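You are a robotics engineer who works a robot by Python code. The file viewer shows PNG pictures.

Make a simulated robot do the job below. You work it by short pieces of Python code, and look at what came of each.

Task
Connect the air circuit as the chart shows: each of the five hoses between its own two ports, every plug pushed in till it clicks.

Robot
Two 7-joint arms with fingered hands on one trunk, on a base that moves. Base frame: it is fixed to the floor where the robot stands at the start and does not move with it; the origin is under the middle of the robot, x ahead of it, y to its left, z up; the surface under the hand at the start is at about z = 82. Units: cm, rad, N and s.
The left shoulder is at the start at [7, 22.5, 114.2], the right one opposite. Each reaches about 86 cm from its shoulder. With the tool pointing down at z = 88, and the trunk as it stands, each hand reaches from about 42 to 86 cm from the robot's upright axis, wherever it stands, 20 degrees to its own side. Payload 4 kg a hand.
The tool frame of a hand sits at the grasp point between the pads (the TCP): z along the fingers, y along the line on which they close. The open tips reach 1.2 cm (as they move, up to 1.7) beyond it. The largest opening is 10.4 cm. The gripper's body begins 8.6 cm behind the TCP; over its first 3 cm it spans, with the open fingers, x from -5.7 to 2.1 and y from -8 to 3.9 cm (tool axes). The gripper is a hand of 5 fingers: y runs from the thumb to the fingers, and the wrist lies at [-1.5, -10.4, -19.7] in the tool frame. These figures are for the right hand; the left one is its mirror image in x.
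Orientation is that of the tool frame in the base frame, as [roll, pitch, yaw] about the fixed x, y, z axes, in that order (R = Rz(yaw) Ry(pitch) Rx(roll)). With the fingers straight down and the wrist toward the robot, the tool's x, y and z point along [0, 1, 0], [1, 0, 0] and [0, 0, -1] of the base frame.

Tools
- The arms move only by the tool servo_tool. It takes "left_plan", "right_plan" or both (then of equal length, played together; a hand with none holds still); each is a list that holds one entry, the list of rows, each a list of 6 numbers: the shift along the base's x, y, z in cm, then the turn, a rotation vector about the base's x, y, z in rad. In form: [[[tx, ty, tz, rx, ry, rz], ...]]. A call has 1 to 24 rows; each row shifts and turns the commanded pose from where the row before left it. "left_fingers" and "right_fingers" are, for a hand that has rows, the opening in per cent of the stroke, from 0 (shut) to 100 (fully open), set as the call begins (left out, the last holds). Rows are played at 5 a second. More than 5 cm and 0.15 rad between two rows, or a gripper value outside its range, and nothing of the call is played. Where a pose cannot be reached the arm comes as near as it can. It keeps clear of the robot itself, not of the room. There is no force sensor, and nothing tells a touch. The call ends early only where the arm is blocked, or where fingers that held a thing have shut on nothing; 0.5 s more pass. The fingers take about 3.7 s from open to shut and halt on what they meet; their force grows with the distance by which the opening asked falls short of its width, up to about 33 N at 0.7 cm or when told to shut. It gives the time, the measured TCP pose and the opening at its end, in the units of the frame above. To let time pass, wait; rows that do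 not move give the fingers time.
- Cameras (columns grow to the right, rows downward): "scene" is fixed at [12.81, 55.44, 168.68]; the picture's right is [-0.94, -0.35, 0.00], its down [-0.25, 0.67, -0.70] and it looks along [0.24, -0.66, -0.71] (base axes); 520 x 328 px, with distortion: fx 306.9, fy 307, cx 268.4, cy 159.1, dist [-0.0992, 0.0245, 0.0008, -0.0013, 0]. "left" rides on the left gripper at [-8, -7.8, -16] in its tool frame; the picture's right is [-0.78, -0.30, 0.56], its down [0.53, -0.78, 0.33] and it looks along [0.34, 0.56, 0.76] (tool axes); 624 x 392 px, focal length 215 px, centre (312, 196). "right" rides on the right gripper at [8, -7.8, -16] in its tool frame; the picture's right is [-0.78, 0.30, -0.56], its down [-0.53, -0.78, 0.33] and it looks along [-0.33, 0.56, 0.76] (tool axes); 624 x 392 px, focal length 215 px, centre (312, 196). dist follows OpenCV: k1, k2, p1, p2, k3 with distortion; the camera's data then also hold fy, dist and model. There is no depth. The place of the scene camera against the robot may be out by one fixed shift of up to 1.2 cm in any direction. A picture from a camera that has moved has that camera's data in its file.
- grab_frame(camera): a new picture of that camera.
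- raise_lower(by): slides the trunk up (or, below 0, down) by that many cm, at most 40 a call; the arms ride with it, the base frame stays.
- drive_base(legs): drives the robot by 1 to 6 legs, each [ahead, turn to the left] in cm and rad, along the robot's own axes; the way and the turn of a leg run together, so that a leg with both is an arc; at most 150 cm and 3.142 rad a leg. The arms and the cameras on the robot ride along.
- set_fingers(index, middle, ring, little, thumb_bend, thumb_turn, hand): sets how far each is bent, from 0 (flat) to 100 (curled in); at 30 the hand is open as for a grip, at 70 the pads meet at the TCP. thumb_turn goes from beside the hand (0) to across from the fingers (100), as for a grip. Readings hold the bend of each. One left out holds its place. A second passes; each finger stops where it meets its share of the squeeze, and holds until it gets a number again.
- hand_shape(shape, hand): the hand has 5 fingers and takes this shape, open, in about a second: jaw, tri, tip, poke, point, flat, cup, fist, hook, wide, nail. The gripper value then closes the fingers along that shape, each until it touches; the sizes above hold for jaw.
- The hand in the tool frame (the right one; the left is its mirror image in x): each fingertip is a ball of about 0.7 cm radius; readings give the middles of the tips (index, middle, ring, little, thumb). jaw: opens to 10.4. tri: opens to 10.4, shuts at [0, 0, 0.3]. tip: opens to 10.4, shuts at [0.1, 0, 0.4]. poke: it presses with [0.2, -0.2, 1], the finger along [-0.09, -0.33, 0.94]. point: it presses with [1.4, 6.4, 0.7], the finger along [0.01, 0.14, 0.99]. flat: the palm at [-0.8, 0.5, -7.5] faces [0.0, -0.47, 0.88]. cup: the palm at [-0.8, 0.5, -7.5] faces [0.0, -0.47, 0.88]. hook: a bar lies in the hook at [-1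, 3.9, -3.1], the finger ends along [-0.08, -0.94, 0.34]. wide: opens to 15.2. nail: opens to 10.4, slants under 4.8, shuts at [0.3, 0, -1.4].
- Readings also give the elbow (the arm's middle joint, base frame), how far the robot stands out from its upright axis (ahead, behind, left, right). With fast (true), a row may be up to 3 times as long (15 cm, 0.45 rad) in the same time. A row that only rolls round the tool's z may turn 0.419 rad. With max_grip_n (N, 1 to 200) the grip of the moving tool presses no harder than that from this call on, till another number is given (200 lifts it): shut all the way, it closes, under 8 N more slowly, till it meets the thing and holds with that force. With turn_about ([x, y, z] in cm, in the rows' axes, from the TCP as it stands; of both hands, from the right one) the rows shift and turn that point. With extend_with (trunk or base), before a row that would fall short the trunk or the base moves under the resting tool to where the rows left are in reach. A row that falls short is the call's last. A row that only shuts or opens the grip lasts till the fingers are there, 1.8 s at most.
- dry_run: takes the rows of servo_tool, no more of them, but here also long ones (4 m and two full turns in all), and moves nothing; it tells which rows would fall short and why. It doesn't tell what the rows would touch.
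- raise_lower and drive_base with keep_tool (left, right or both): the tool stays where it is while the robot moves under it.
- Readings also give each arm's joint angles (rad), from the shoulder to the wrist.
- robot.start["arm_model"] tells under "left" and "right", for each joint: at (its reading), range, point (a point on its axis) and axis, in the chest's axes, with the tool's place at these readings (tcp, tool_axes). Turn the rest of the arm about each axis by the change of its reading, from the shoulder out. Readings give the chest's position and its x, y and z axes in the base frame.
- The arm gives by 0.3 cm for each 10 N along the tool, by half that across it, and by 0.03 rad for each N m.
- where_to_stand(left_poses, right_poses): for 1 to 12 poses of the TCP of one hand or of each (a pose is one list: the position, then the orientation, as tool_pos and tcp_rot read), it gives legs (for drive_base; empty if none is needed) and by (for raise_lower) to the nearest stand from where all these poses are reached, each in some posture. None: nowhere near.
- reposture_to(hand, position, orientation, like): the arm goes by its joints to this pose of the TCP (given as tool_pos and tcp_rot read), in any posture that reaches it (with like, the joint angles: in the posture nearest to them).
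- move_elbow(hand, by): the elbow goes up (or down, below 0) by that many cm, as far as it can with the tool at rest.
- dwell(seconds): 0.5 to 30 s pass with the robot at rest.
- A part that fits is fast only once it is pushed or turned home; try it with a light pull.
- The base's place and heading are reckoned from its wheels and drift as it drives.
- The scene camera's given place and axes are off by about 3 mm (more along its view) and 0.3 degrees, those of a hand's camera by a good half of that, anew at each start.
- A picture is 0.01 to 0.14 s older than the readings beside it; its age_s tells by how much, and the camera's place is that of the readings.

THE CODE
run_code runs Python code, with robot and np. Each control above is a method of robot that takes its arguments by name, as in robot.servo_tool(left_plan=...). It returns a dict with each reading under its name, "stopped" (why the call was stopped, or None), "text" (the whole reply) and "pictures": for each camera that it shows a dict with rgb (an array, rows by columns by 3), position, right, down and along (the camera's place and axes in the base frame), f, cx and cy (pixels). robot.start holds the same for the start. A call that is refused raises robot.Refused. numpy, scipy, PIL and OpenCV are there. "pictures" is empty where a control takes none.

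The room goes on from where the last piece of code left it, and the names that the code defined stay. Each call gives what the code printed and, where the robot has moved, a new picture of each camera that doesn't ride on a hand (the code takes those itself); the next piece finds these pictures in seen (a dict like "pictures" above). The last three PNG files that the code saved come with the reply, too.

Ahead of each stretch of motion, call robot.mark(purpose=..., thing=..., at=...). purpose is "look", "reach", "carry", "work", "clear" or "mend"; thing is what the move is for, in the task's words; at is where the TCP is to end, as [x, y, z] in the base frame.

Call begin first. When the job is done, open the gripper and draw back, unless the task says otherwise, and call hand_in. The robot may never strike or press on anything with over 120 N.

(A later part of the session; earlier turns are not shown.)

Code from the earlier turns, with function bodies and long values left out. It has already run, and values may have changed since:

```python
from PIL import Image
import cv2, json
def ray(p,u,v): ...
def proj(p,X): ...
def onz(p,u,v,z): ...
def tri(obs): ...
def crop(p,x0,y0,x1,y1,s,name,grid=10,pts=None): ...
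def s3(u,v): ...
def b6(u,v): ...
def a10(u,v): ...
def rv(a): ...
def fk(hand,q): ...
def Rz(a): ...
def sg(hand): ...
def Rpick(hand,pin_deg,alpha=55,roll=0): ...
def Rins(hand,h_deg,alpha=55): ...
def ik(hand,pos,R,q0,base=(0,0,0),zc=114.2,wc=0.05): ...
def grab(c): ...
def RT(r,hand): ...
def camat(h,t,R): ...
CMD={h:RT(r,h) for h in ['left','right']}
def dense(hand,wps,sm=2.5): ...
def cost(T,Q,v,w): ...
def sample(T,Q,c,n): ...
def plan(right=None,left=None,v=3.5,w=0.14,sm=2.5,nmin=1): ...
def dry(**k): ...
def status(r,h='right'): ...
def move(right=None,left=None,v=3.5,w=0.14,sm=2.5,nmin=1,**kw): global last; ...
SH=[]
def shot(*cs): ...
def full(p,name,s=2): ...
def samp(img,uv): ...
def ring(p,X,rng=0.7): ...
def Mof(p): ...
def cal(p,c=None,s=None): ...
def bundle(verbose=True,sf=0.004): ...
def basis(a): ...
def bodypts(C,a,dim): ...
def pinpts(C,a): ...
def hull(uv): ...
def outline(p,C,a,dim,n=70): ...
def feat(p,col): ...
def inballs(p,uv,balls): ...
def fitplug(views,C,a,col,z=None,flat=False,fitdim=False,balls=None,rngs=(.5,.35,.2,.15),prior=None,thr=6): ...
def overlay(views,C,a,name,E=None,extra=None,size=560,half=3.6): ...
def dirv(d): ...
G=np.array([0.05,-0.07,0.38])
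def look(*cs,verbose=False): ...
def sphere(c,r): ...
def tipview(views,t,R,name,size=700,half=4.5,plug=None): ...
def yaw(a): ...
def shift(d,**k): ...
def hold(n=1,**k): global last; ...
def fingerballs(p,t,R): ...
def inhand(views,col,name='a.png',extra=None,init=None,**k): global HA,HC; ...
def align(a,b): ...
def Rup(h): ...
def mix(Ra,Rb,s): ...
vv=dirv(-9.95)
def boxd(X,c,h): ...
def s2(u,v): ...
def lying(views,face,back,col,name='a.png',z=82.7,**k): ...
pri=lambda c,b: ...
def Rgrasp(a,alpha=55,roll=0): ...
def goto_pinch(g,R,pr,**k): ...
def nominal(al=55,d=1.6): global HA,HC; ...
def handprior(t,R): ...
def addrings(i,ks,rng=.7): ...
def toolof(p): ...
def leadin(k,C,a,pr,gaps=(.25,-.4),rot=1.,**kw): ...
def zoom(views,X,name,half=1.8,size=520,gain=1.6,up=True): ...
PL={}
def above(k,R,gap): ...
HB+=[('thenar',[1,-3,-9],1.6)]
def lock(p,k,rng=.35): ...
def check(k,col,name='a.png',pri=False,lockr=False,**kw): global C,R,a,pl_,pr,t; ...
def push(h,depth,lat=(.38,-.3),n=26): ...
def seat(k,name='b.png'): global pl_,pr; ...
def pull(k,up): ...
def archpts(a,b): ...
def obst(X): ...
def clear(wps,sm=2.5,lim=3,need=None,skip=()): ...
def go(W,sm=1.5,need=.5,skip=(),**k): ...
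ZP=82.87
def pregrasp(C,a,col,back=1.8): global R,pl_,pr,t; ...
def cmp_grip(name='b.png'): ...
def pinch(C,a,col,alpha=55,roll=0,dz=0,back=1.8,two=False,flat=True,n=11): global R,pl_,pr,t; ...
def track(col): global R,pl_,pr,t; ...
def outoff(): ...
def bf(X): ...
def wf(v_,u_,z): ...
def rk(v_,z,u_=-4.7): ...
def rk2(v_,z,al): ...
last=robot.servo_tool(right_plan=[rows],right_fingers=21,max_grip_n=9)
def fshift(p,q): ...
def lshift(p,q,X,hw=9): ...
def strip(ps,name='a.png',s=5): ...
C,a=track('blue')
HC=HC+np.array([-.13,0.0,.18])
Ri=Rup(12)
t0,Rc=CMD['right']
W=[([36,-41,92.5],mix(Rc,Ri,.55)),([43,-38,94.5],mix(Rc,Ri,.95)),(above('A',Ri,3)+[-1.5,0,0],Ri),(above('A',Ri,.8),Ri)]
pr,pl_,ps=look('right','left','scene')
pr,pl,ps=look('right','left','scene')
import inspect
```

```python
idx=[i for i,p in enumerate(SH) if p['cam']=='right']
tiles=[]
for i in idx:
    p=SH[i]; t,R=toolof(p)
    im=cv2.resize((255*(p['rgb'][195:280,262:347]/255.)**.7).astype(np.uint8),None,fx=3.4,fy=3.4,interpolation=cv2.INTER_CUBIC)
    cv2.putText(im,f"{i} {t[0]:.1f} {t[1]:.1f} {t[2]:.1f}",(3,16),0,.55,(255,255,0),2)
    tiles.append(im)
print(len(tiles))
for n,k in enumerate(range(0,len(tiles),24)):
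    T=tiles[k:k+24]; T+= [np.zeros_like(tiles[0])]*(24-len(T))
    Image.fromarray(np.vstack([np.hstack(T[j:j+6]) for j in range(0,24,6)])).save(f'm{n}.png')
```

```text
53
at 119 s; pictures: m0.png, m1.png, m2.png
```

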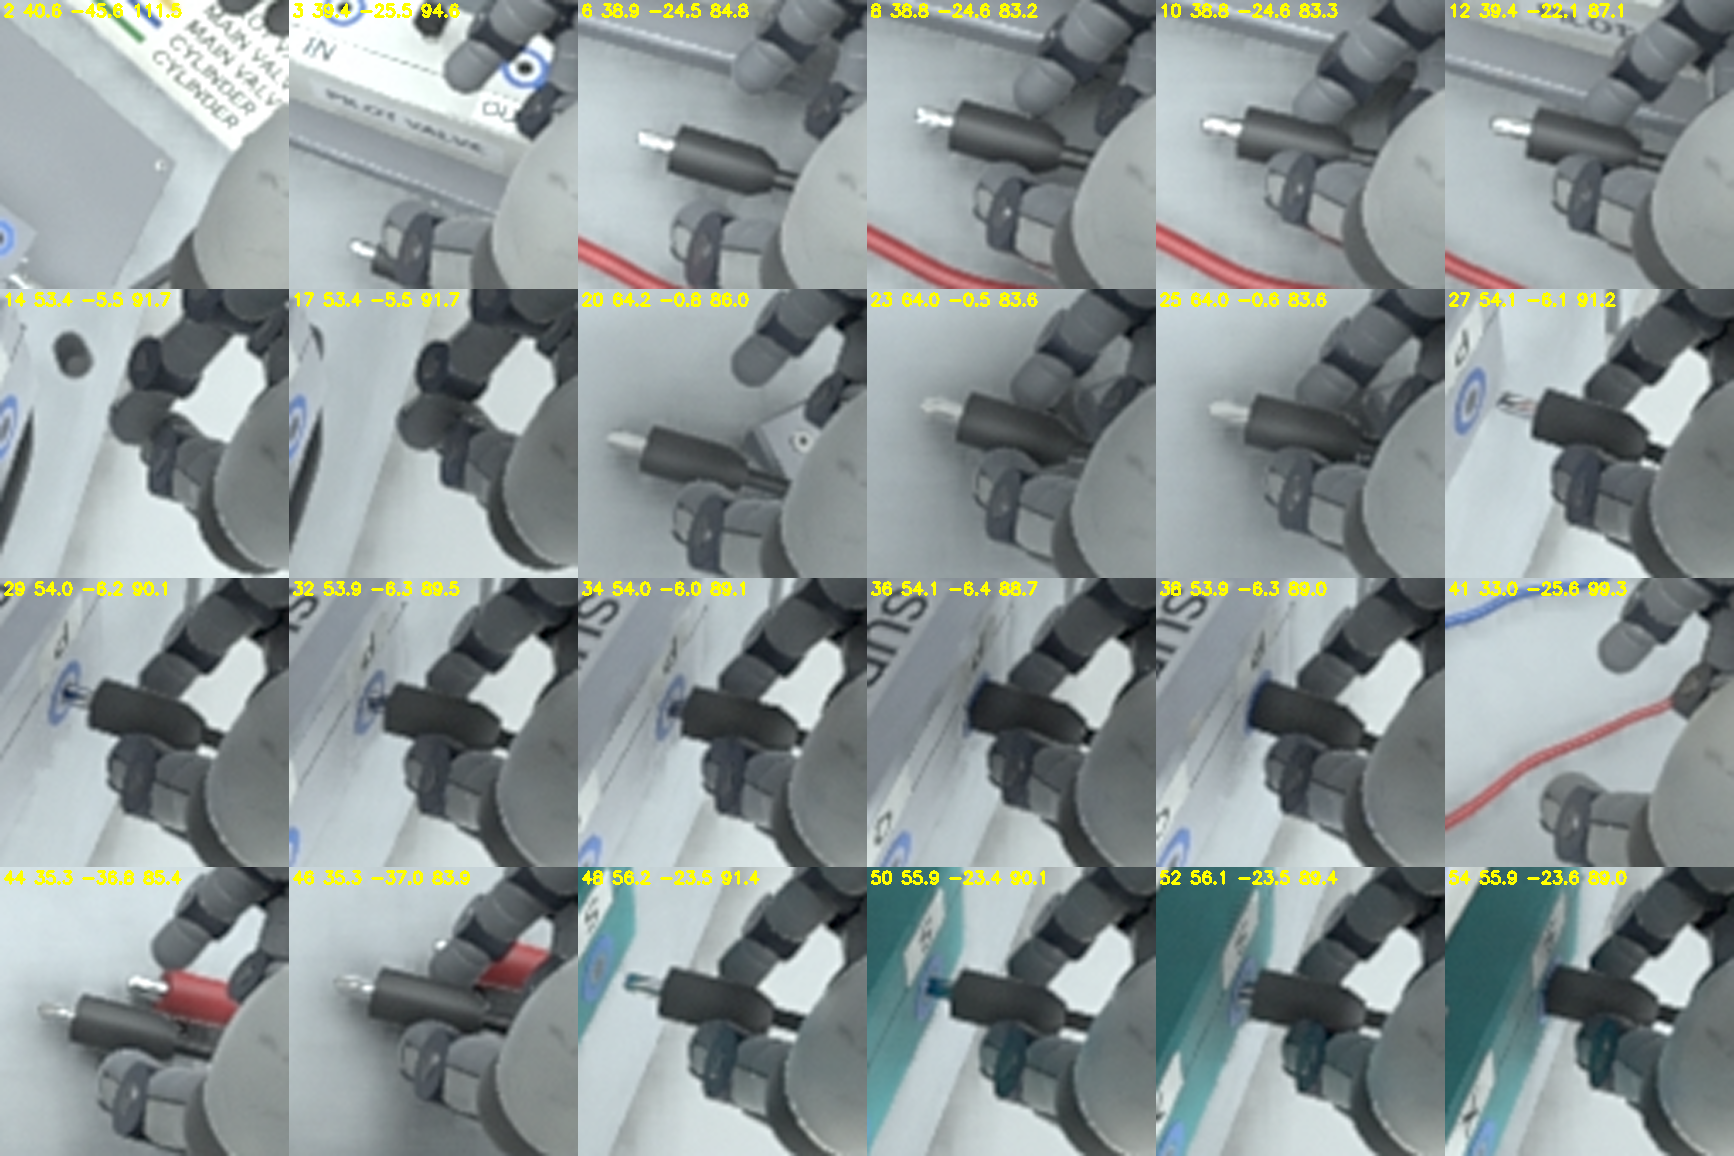

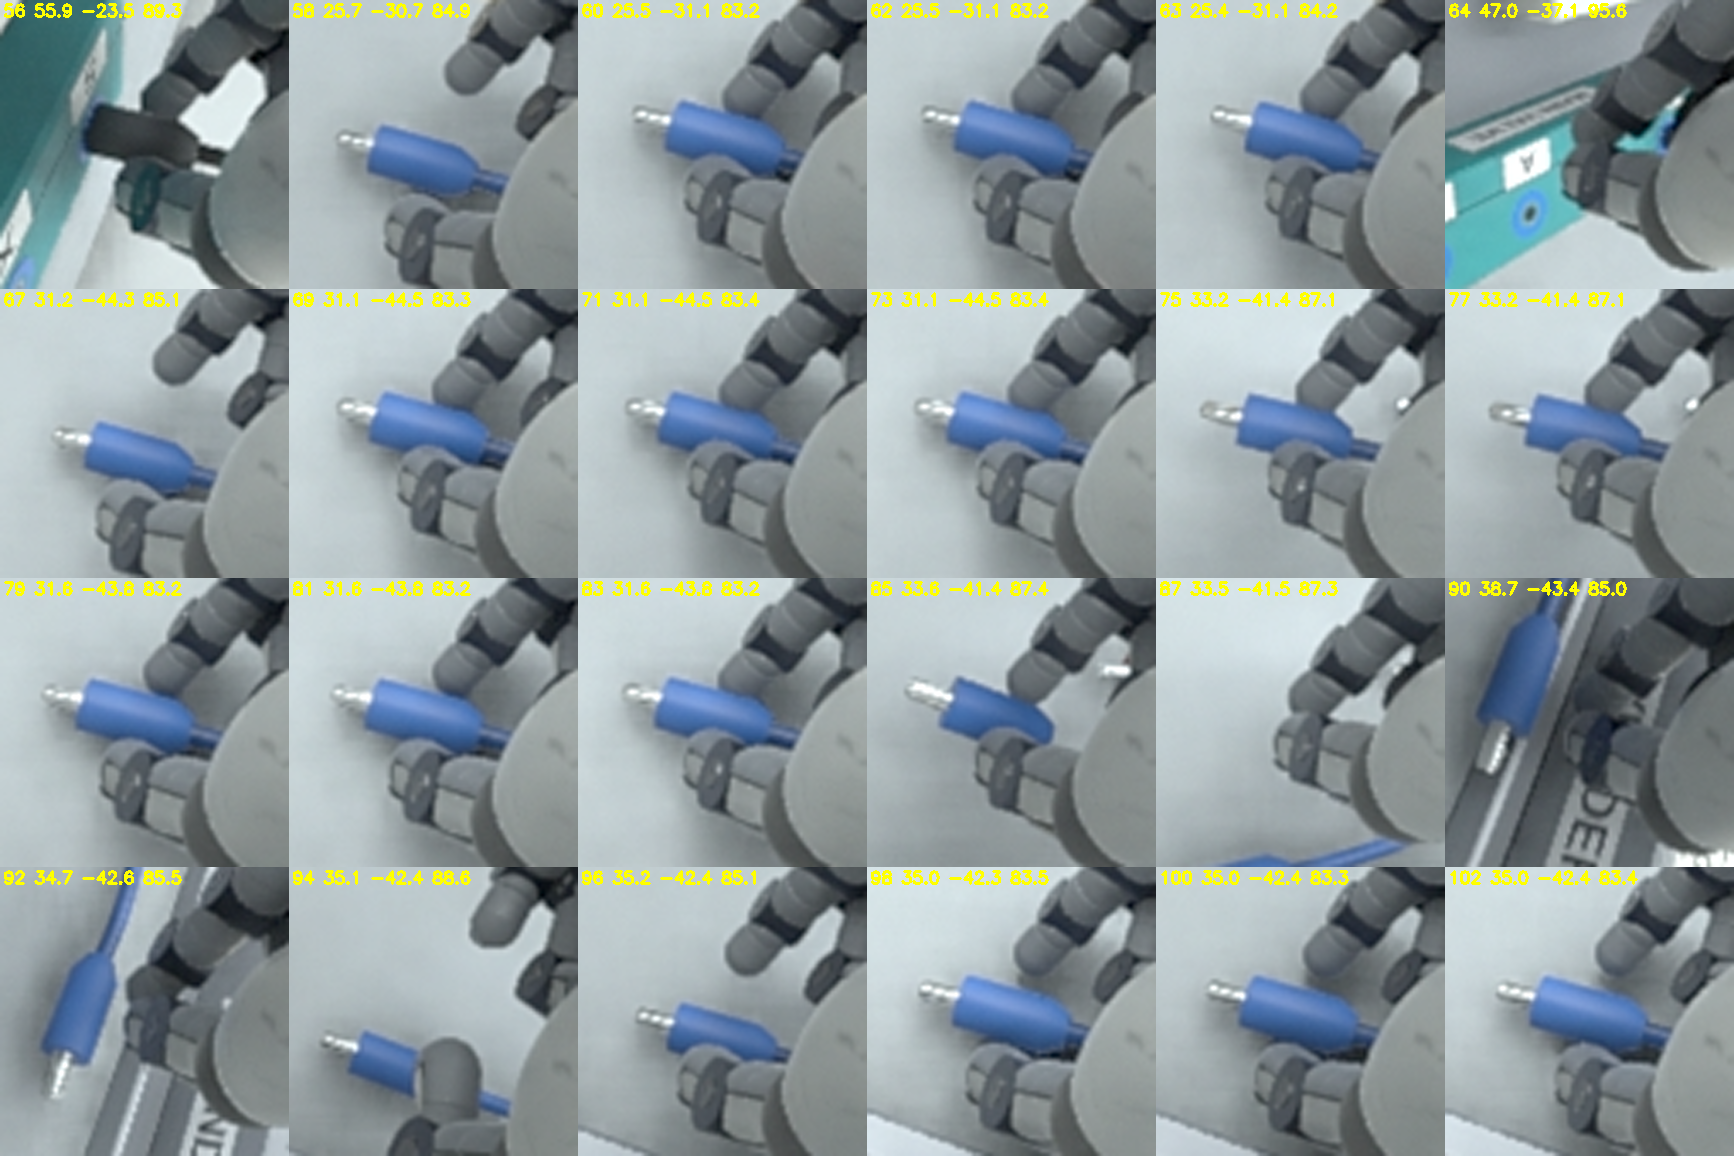

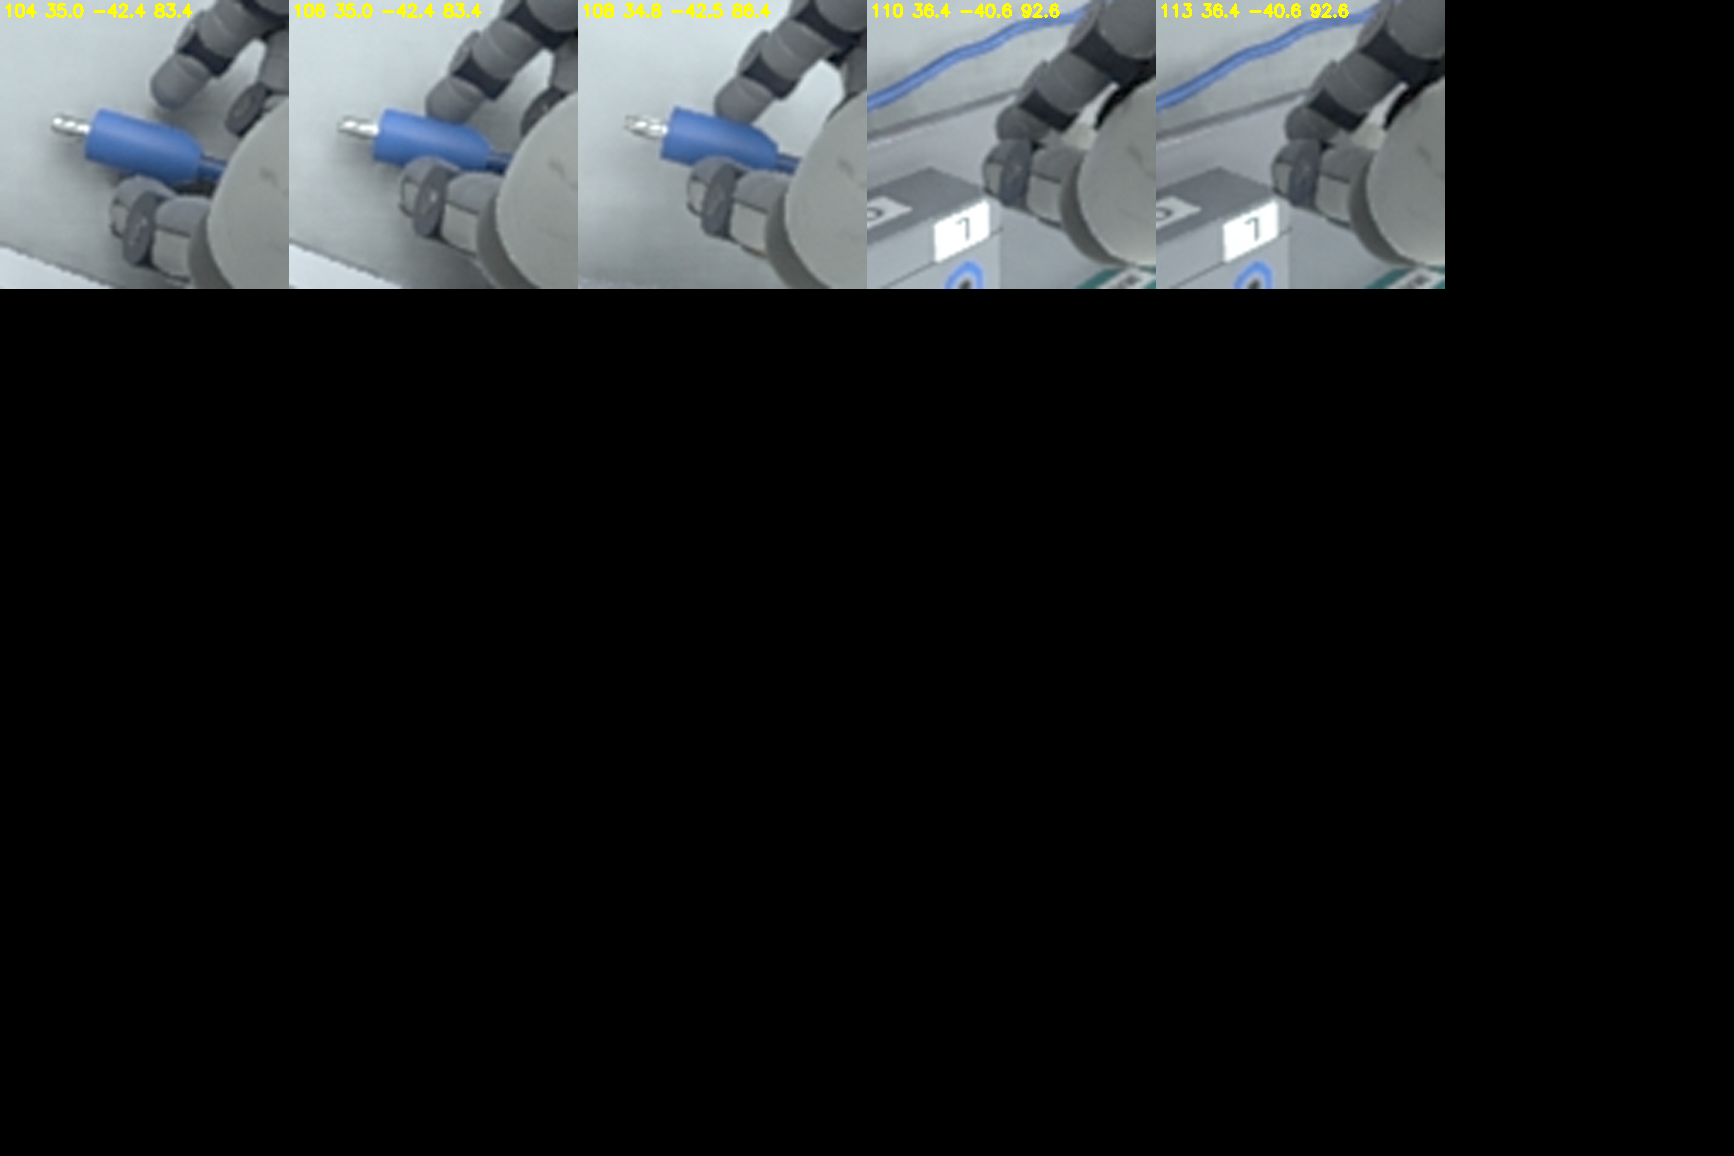

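```python
p=cal(SH[94]); t,R=toolof(p); print(t,R.round(2)); print(SH[95]['cam'])
crop(p,250,160,420,300,7,'a.png',grid=False) if 'grid' in inspect.signature(crop).parameters else None
print(HB)
zoom([cal(SH[95]),cal(SH[97])],t+R@np.array([0,0,-1.]),'b.png',7,800)
```

```text
[ 35.065 -42.412  88.576] [[-0.13 -0.99 -0.05]
 [-0.92  0.14 -0.37]
 [ 0.37 -0.   -0.93]]
left
[('cam', [8, -7.8, -16], 1.8), ('cam', [8.6, -8.9, -17.5], 2.0), ('wrist', [-1.5, -10.4, -19.7], 5.2), ('cuff', [-1.5, -5.5, -13], 3.8), ('palm', [1, 1.5, -7], 1.5), ('palm', [-4.3, 1, -7.5], 1.5), ('curl', [-1.1, 1, -2.2], 0.9), ('curl', [-2.7, 1, -2.7], 0.9), ('curl', [-4.2, 1, -3.7], 0.9), ('thumb', [0.5, -3.5, -6], 1.7), ('thumb', [0, -3, -2.5], 1.0), ('index', [0.3, 3, -2.5], 1.0), ('tips', [0, 1.4, 0.4], 0.7), ('tips', [0, -1.4, 0.4], 0.7), ('thenar', [1, -3, -9], 1.6)]
at 119 s; pictures: a.png, b.png
```

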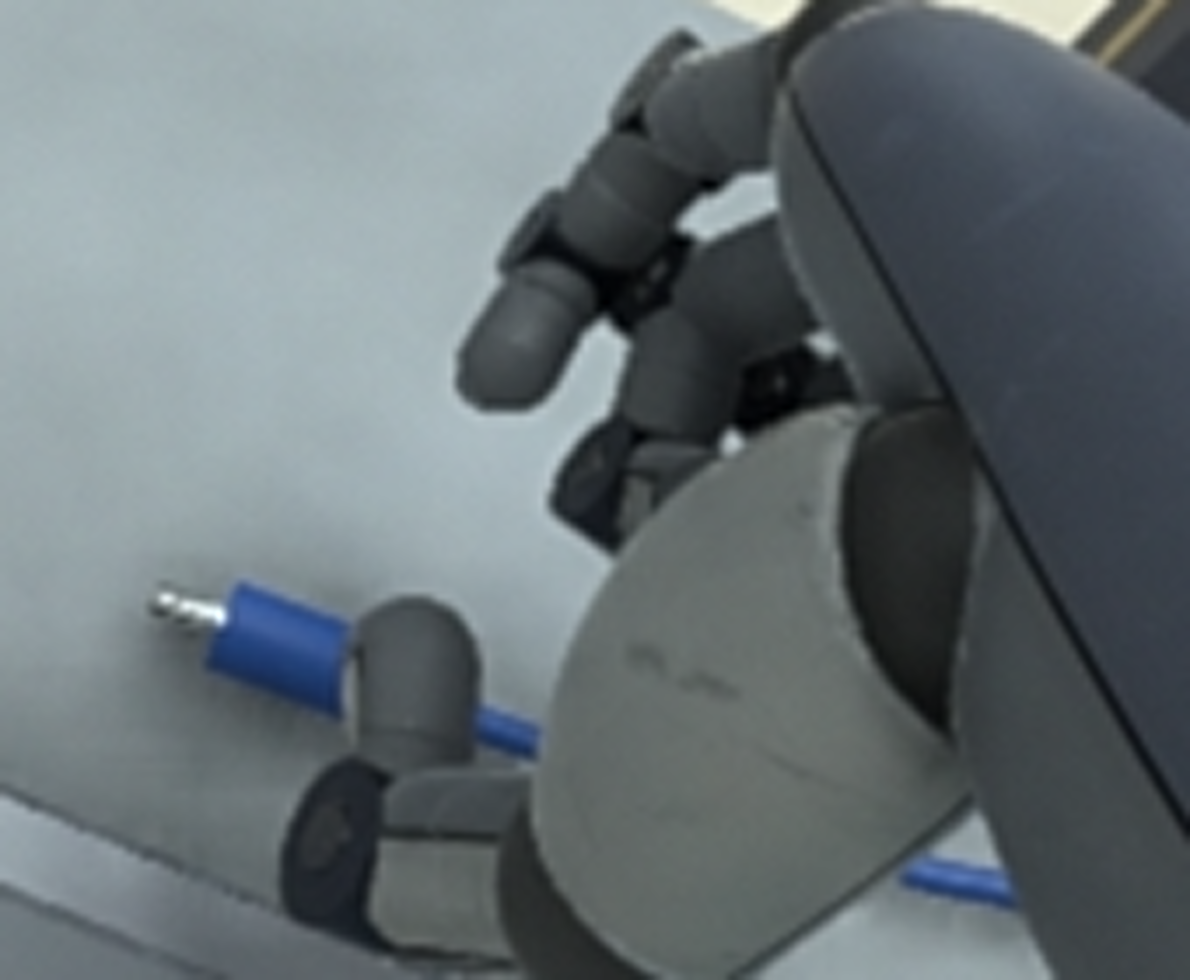

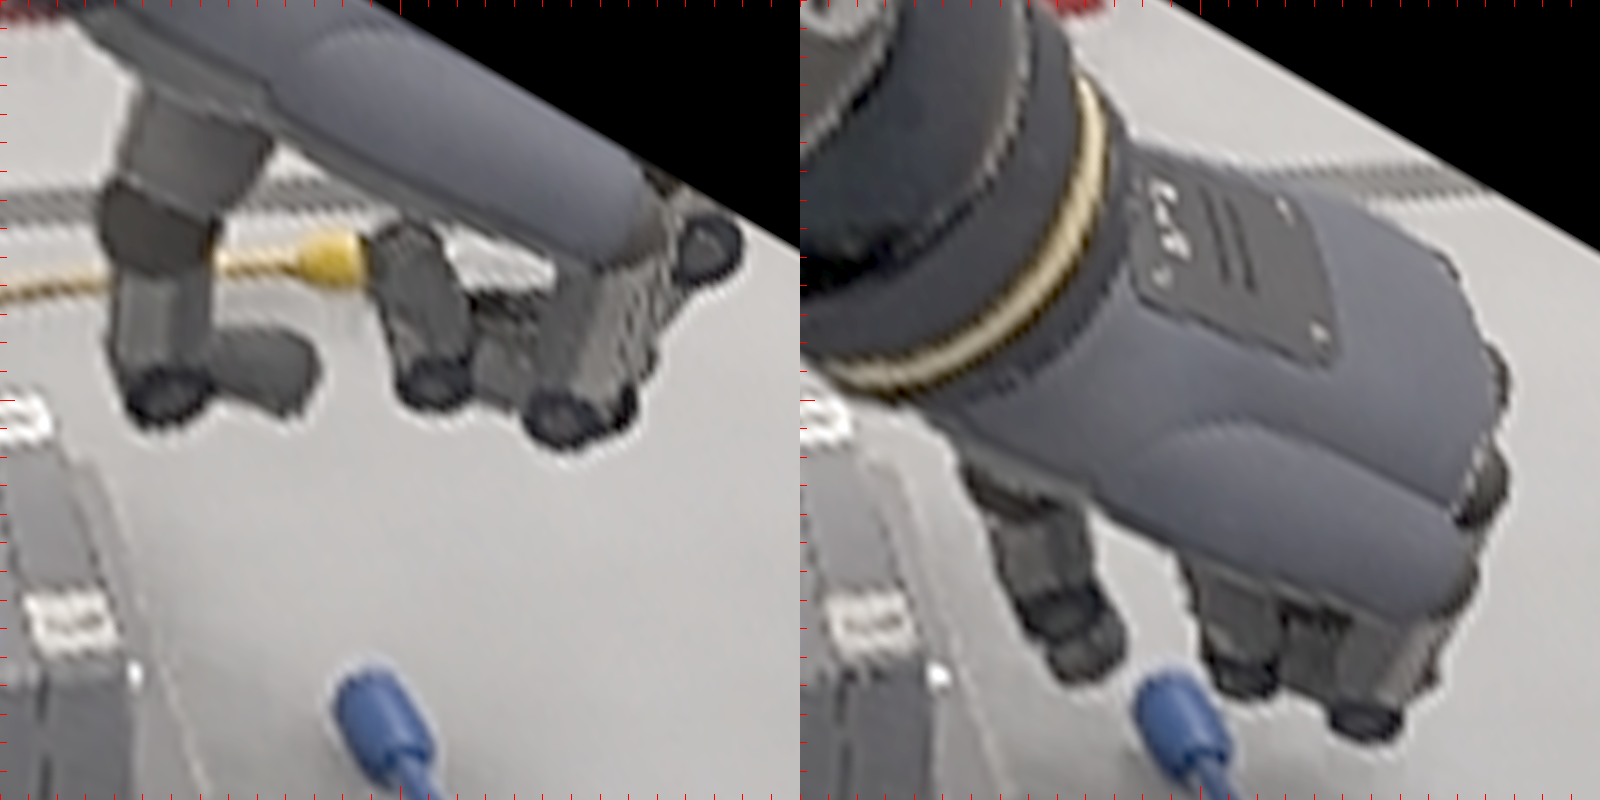

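```python
C,a=lying([pr],s2(443,481),s2(492,466),'blue',z=ZP); PL['blueR']=(C,a); print('bf',bf(C))
for q in [(510,456),(545,440),(575,423),(610,408),(645,398)]: print('hose',bf(onz(pr,*s2(*q),82.45)).round(2))
print(CMD['right'][1].round(2))
crop(pr,0,270,180,392,8,'b.png')
crop(ps,240,85,350,150,12,'c.png')
```

```text
blue face [ 37.77 -44.4   82.87] axis [-0.068 -0.998 -0.   ] yaw -93.9 n [52] med 0.09 
bf [-5.43 -5.87 82.87]
hose [-5.72 -1.23 82.45]
hose [-6.14  1.59 82.45]
hose [-6.81  4.37 82.45]
hose [-7.32  8.12 82.45]
hose [-7.49 12.58 82.45]
[[-0.69 -0.54  0.47]
 [-0.58  0.81  0.08]
 [-0.43 -0.22 -0.88]]
at 119 s; pictures: a.png, b.png, c.png
```

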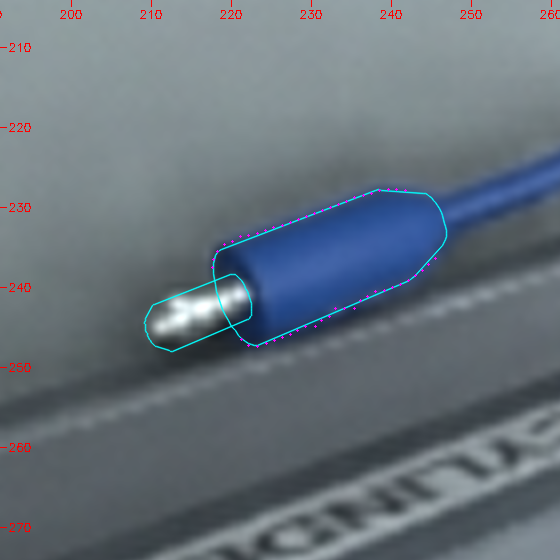

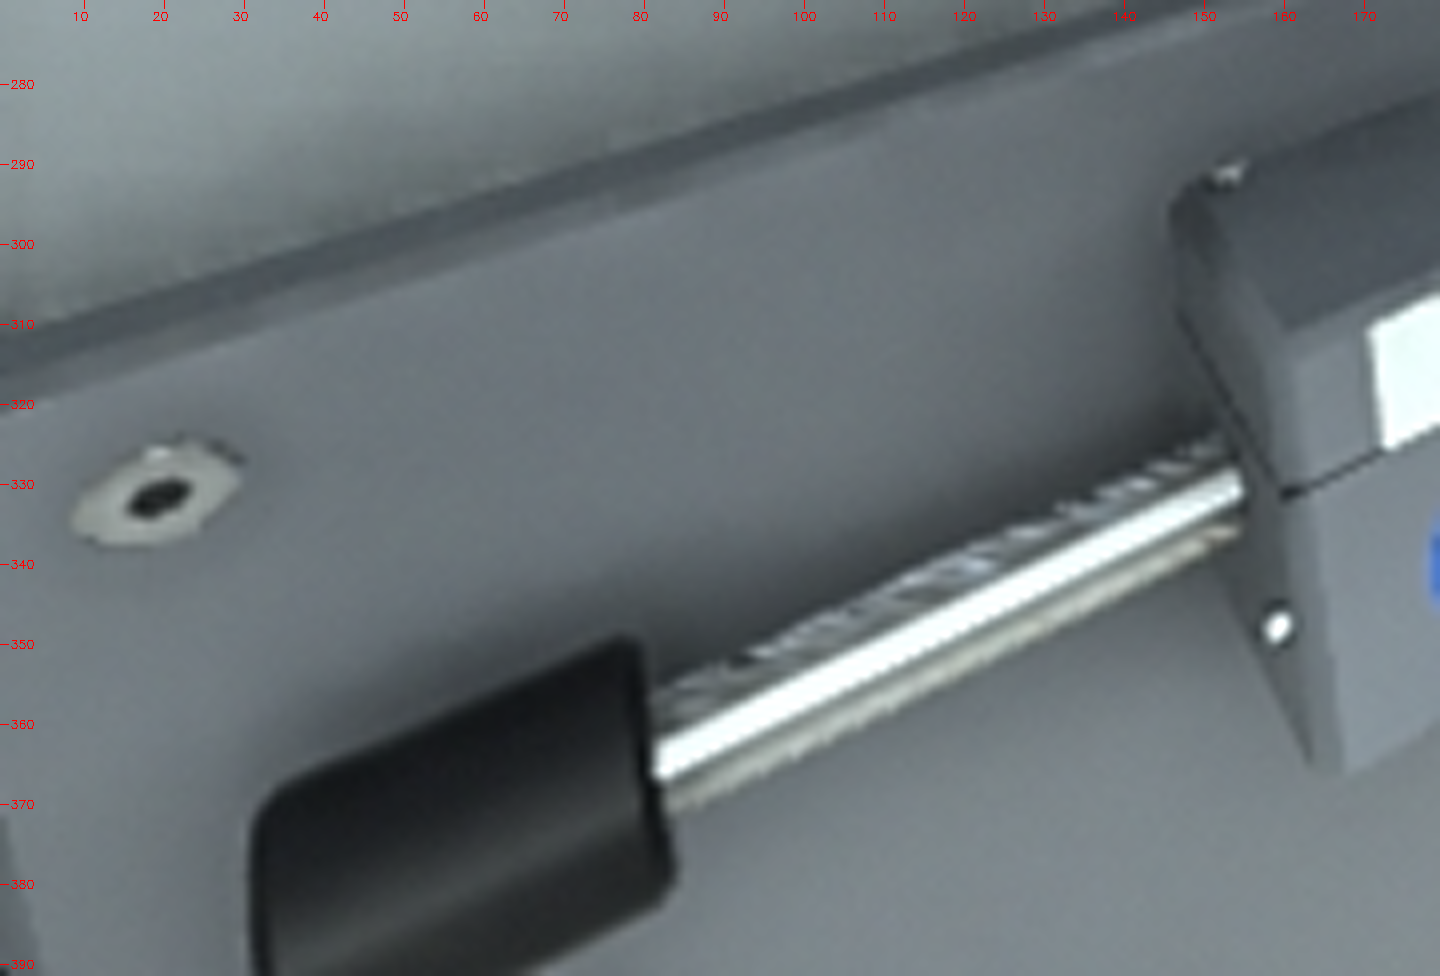

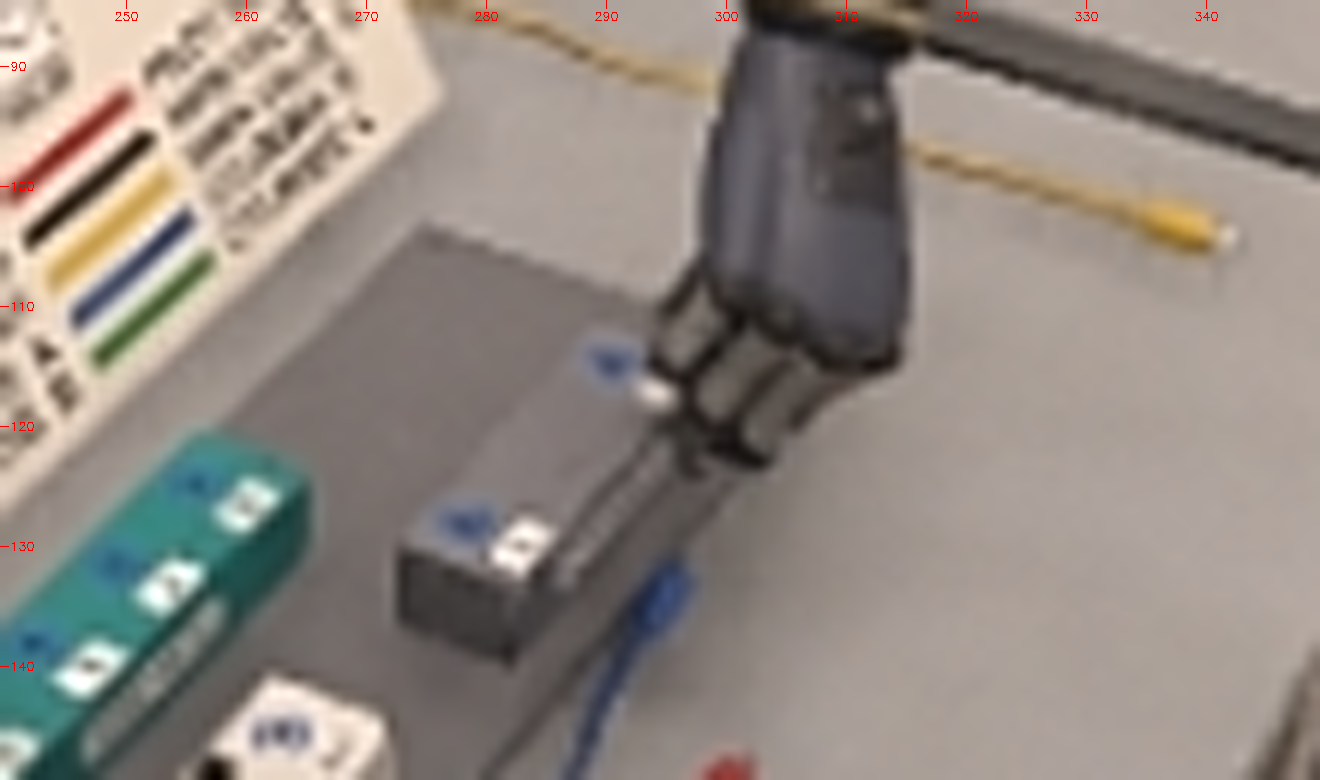

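```python
def onv(p,x,y,v):
    o=p['position']; d=onz(p,x,y,80.)-o; s=(v-bf(o)[0])/(d@vv); return o+s*d
for q in [(31,385),(81,366),(154,334),(77,349),(83,382)]: print(q,bf(onv(pr,*q,0)).round(2),bf(onv(pr,*q,-.6)).round(2))
print('screw',bf(onz(pr,19,331,83.05)).round(2),'edge',bf(onz(pr,20,309.5,83)).round(2))
_ft=last['right_fingertips']; last['right_fingertips']=[[.1,1.15,.4],0,0,0,[0,-1.3,.3]]; last['right_fingertips'][1:4]=_ft[1:4]
for i,col in [(27,'black'),(29,'black'),(48,'black'),(50,'black'),(12,'black'),(75,'blue'),(108,'blue')]:
    nominal(55,1.65); print(i,SH[i+1]['cam'],end=' ')
    try: inhand([cal(SH[i]),cal(SH[i+1])],col,'x.png'); print('   e',round(outoff(),2))
    except Exception as e: print(e)
last['right_fingertips']=_ft
import os; os.remove('x.png')
```

```text
(31, 385) [  0.   -19.34  83.78] [ -0.6  -19.21  84.68]
(81, 366) [  0.   -17.15  84.34] [ -0.6  -17.11  85.22]
(154, 334) [  0.   -13.01  84.87] [ -0.6  -13.15  85.72]
(77, 349) [  0.   -17.27  82.1 ] [ -0.6  -17.23  83.07]
(83, 382) [  0.   -17.13  86.05] [ -0.6  -17.09  86.86]
screw [ -3.54 -19.37  83.05] edge [ -4.91 -19.14  83.  ]
27 left black face [54.46 -5.99 89.35] axis [-0.002  0.064 -0.998] yaw 91.9 n [22, 18] med 0.08 
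in tool: face [1.24 0.09 1.36] axis [0.797 0.06  0.601] alpha 53.0 pinch behind face 1.55 off [ 0.04 -0.07 -0.05] | tip [54.45 -5.91 88.15]
   e 0.06
29 left black face [54.37 -6.24 88.3 ] axis [ 0.074  0.016 -0.997] yaw 12.1 n [23, 15] med 0.07 
in tool: face [1.22 0.07 1.31] axis [0.76  0.071 0.646] alpha 49.7 pinch behind face 1.5 off [-0.03 -0.03  0.04] | tip [54.45 -6.22 87.1 ]
   e -0.05
48 left black face [ 56.57 -23.46  89.37] axis [ 0.023  0.011 -1.   ] yaw 24.3 n [24, 18] med 0.09 
in tool: face [1.43 0.01 1.45] axis [ 0.811 -0.011  0.585] alpha 54.2 pinch behind face 1.74 off [ 0.03 -0.1  -0.05] | tip [ 56.6  -23.45  88.17]
   e 0.06
50 left black face [ 56.32 -23.42  88.15] axis [ 0.011 -0.016 -1.   ] yaw -55.4 n [24, 19] med 0.11 
in tool: face [ 1.36 -0.01  1.43] axis [ 0.81  -0.031  0.586] alpha 54.1 pinch behind face 1.68 off [ 0.05 -0.11 -0.07] | tip [ 56.34 -23.44  86.95]
   e 0.08
12 left black face [ 39.61 -20.17  86.66] axis [ 0.13   0.991 -0.016] yaw 82.5 n [24, 9] med 0.05 
in tool: face [ 1.32 -0.18  1.52] axis [ 0.808 -0.045  0.587] alpha 54.0 pinch behind face 1.7 off [ 0.1   0.03 -0.14] | tip [ 39.77 -18.98  86.65]
   e 0.17
75 left blue face [ 32.52 -42.83  85.86] axis [-0.463 -0.799 -0.385] yaw -120.1 n [24, 28] med 0.1 
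in tool: face [ 1.38 -0.12  1.49] axis [ 0.845 -0.061  0.531] alpha 57.8 pinch behind face 1.72 off [ 0.12 -0.05 -0.19] | tip [ 31.96 -43.79  85.4 ]
   e 0.23
108 left blue face [ 34.44 -44.13  85.33] axis [-0.276 -0.924 -0.263] yaw -106.6 n [25, 31] med 0.09 
in tool: face [ 1.33 -0.17  1.44] axis [ 0.866 -0.073  0.495] alpha 60.3 pinch behind face 1.64 off [ 0.14 -0.02 -0.25] | tip [ 34.11 -45.24  85.01]
   e 0.29
at 119 s; pictures: none, as the robot has not moved
```

```python
Rk=Rpick('right',-92,63)
g=wf(-7.2,5.3,85.0)
robot.mark(purpose='mend',thing='blue hose',at=(g-Rk@G).round(1).tolist())
W=[(wf(-7.5,4.,89.)-Rk@G,mix(CMD['right'][1],Rk,.9)),(g-Rk@G,Rk)]
go(W,right_fingers=18,max_grip_n=12)
pr,pl_=look('right','left'); t,R=toolof(pr); ft=np.array(last['right_fingertips'])
print('thumb',bf(t+R@ft[4]).round(2),'index',bf(t+R@ft[0]).round(2))
full(pr,'r.png'); tipview([pr,pl_],t,R,'a.png')
```

```text
clearance {'table': (2.3, 'tips', 0.97), 'pilot': (2.1, 'thumb', 0.97), 'cyl': (2.9, 'tips', 0.83), 'hosePS': (2.1, 'wrist', 0.97)}
rows 11 every row is in reach
right fingertips at the last pose, as now bent (base frame): [[37.5, -33.1, 85.2], [38.4, -29.9, 89.4], [38.8, -28.0, 89.3], [38.9, -26.8, 89.3], [38.6, -32.9, 85.2]]
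t=121.5 stop=None right pos [ 37.98 -32.63  85.39] err [0.09 0.24 0.07] roterr [-0.004  0.003 -0.003] w 1.88 q [1.281, 0.745, -1.883, 1.587, 1.63, -1.799, -2.049] elbow [31.39, -43.71, 117.75] chest 125.27 tips [0.07, 1.62, 0.4] [-0.04, -1.68, 0.19]
left 117 rings ['Q', 'IN'] raw [-0.09  0.24] rms 0.1
thumb [-5.7   5.81 85.19] index [-8.94  5.17 85.06]
at 121 s; pictures: scene, r.png, a.png
```

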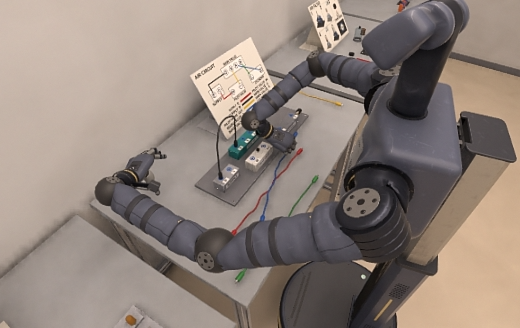

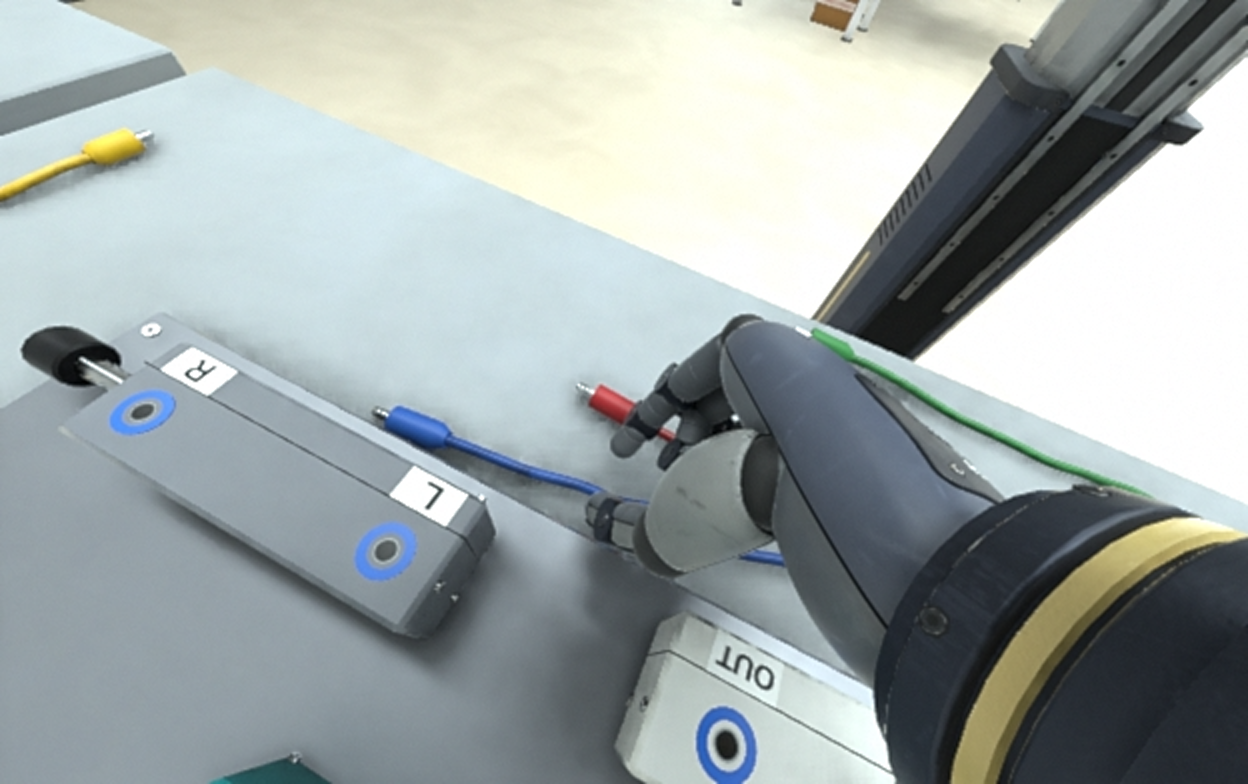

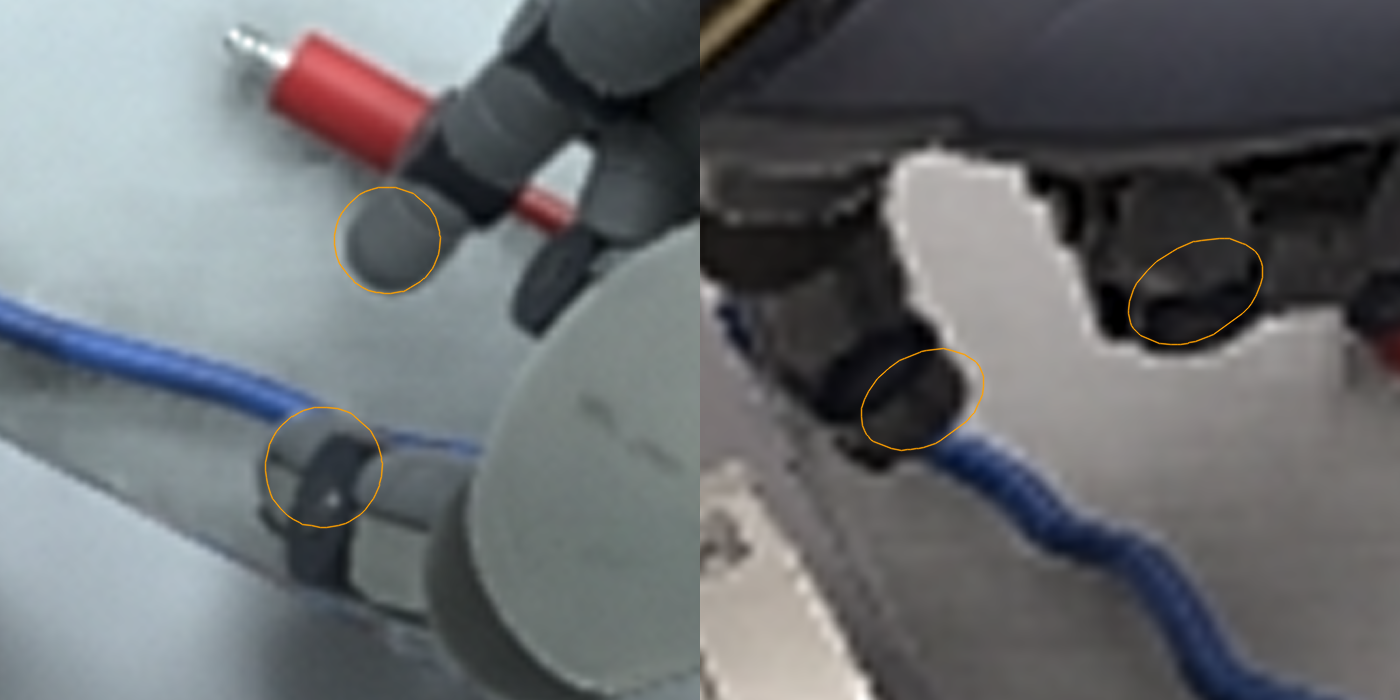

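```python
pr=lock(pr,'L'); t,R=toolof(pr)
print('thumb',bf(t+R@ft[4]).round(2),'index',bf(t+R@ft[0]).round(2))
for q in [(500,461),(540,474),(570,481),(595,490)]: print('hose',bf(onz(pr,*s2(*q),82.45)).round(2))
for q in [(520,501),(560,523),(590,539),(162,312),(200,331),(130,331)]: print('edge',bf(onz(pr,*s2(*q),83.0)).round(2))
C,a=lying([pr],s2(388,415),s2(445,440),'blue',z=ZP); print(bf(C))
C,a=lying([pr],s2(138,141),s2(88,157),'yellow',z=ZP); print(bf(C)); PL['yellowN']=(C,a)
print('table corner',bf(onz(pr,*s2(214,69),82.2)))
crop(pr,5,145,125,205,10,'b.png')
```

```text
lock right L score 73 shift [ 0.17 -0.03 -0.01]
thumb [-5.52  5.81 85.18] index [-8.77  5.17 85.05]
hose [-6.1  -0.13 82.45]
hose [-6.45  2.01 82.45]
hose [-6.84  3.53 82.45]
hose [-7.01  4.87 82.45]
edge [-4.65  2.01 83.  ]
edge [-4.61  4.21 83.  ]
edge [-4.6  5.8 83. ]
edge [ -4.67 -20.52  83.  ]
edge [ -4.72 -17.89  83.  ]
edge [ -3.05 -20.57  83.  ]
blue face [ 37.8  -44.46  82.87] axis [-0.056 -0.998  0.   ] yaw -93.2 n [45] med 0.07 
[-5.39 -5.93 82.87]
yellow face [ 23.47 -72.93  82.87] axis [-0.984  0.178 -0.   ] yaw 169.8 n [49] med 0.1 
[-14.58 -36.45  82.87]
table corner [-25.91 -43.31  82.2 ]
at 121 s; pictures: a.png, b.png
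```

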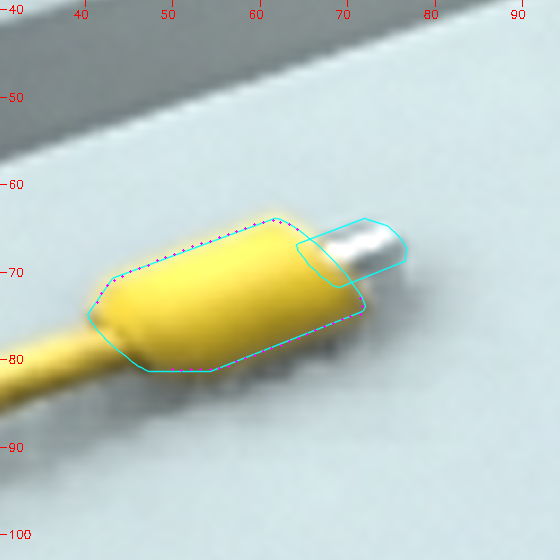

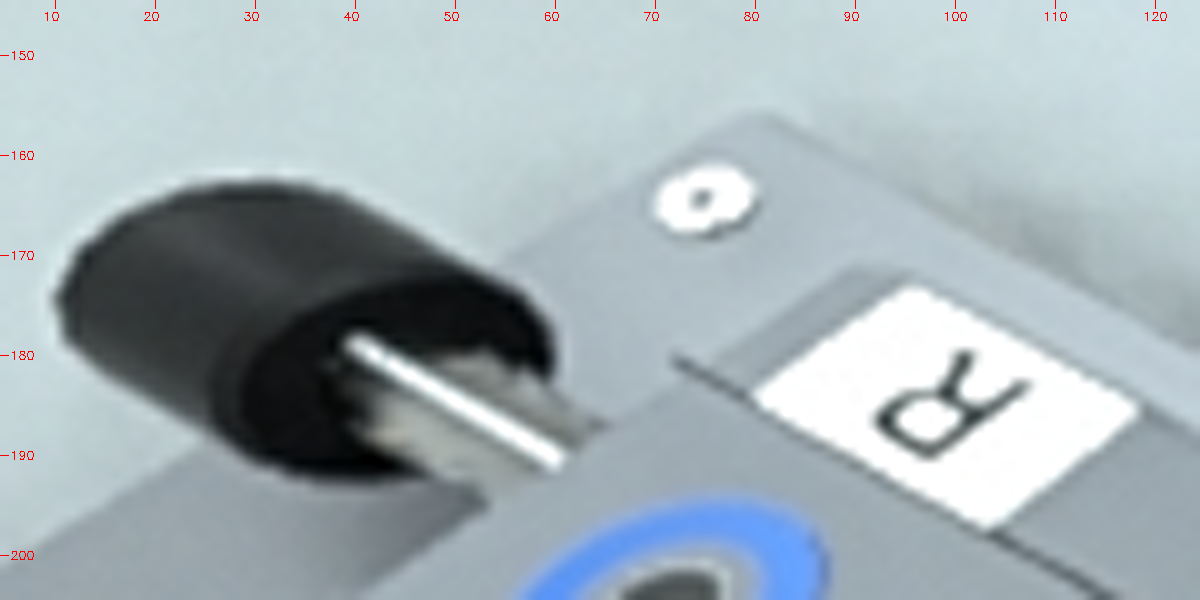

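```python
th=t+R@ft[4]; t0,Rc=CMD['right']; z0=th[2]-2.0
P_=lambda v,u,dz=0:t0+wf(v,u,z0+dz)-th
Rp=Rpick('right',-98,60)
W=[(P_(-5.95,5.8,1.),Rc),(P_(-5.95,5.7),Rc),(P_(-6.5,4.6),Rc),(P_(-7.0,2.0),Rc),(P_(-8.2,-.1),Rc),(P_(-9.3,-.8),Rc),(P_(-9.2,-1.4,1.7),mix(Rc,Rp,.4)),(wf(-10.4,-4.2,84.9)-Rp@G,Rp)]
robot.mark(purpose='mend',thing='blue hose',at=W[-1][0].round(1).tolist())
go(W,sm=.25,need=.2,v=1.0)
pr,pl_=look('right','left'); t,R=toolof(pr); full(pr,'r.png'); tipview([pr,pl_],t,R,'a.png')
```

```text
clearance {'table': (0.3, 'tips', 0.25), 'pilot': (1.2, 'thumb', 0.19), 'cyl': (1.8, 'thumb', 0.5), 'hosePS': (2.1, 'wrist', 0.0)}
rows 6 every row is in reach
right fingertips at the last pose, as now bent (base frame): [[31.5, -41.5, 85.0], [34.0, -38.5, 89.1], [34.5, -36.8, 88.8], [34.8, -35.5, 88.9], [34.8, -41.9, 85.1]]
t=124.9 stop=None right pos [ 33.01 -41.62  85.24] err [-0.12  0.03  0.04] roterr [-0.002 -0.003 -0.006] w 1.88 q [1.281, 0.99, -1.936, 1.681, 1.564, -1.761, -2.072] elbow [25.71, -48.91, 119.21] chest 125.3 tips [0.07, 1.62, 0.4] [-0.04, -1.68, 0.19]
left 119 rings ['Q', 'IN'] raw [ 0.1  -0.11] rms 0.07
at 125 s; pictures: scene, r.png, a.png
```

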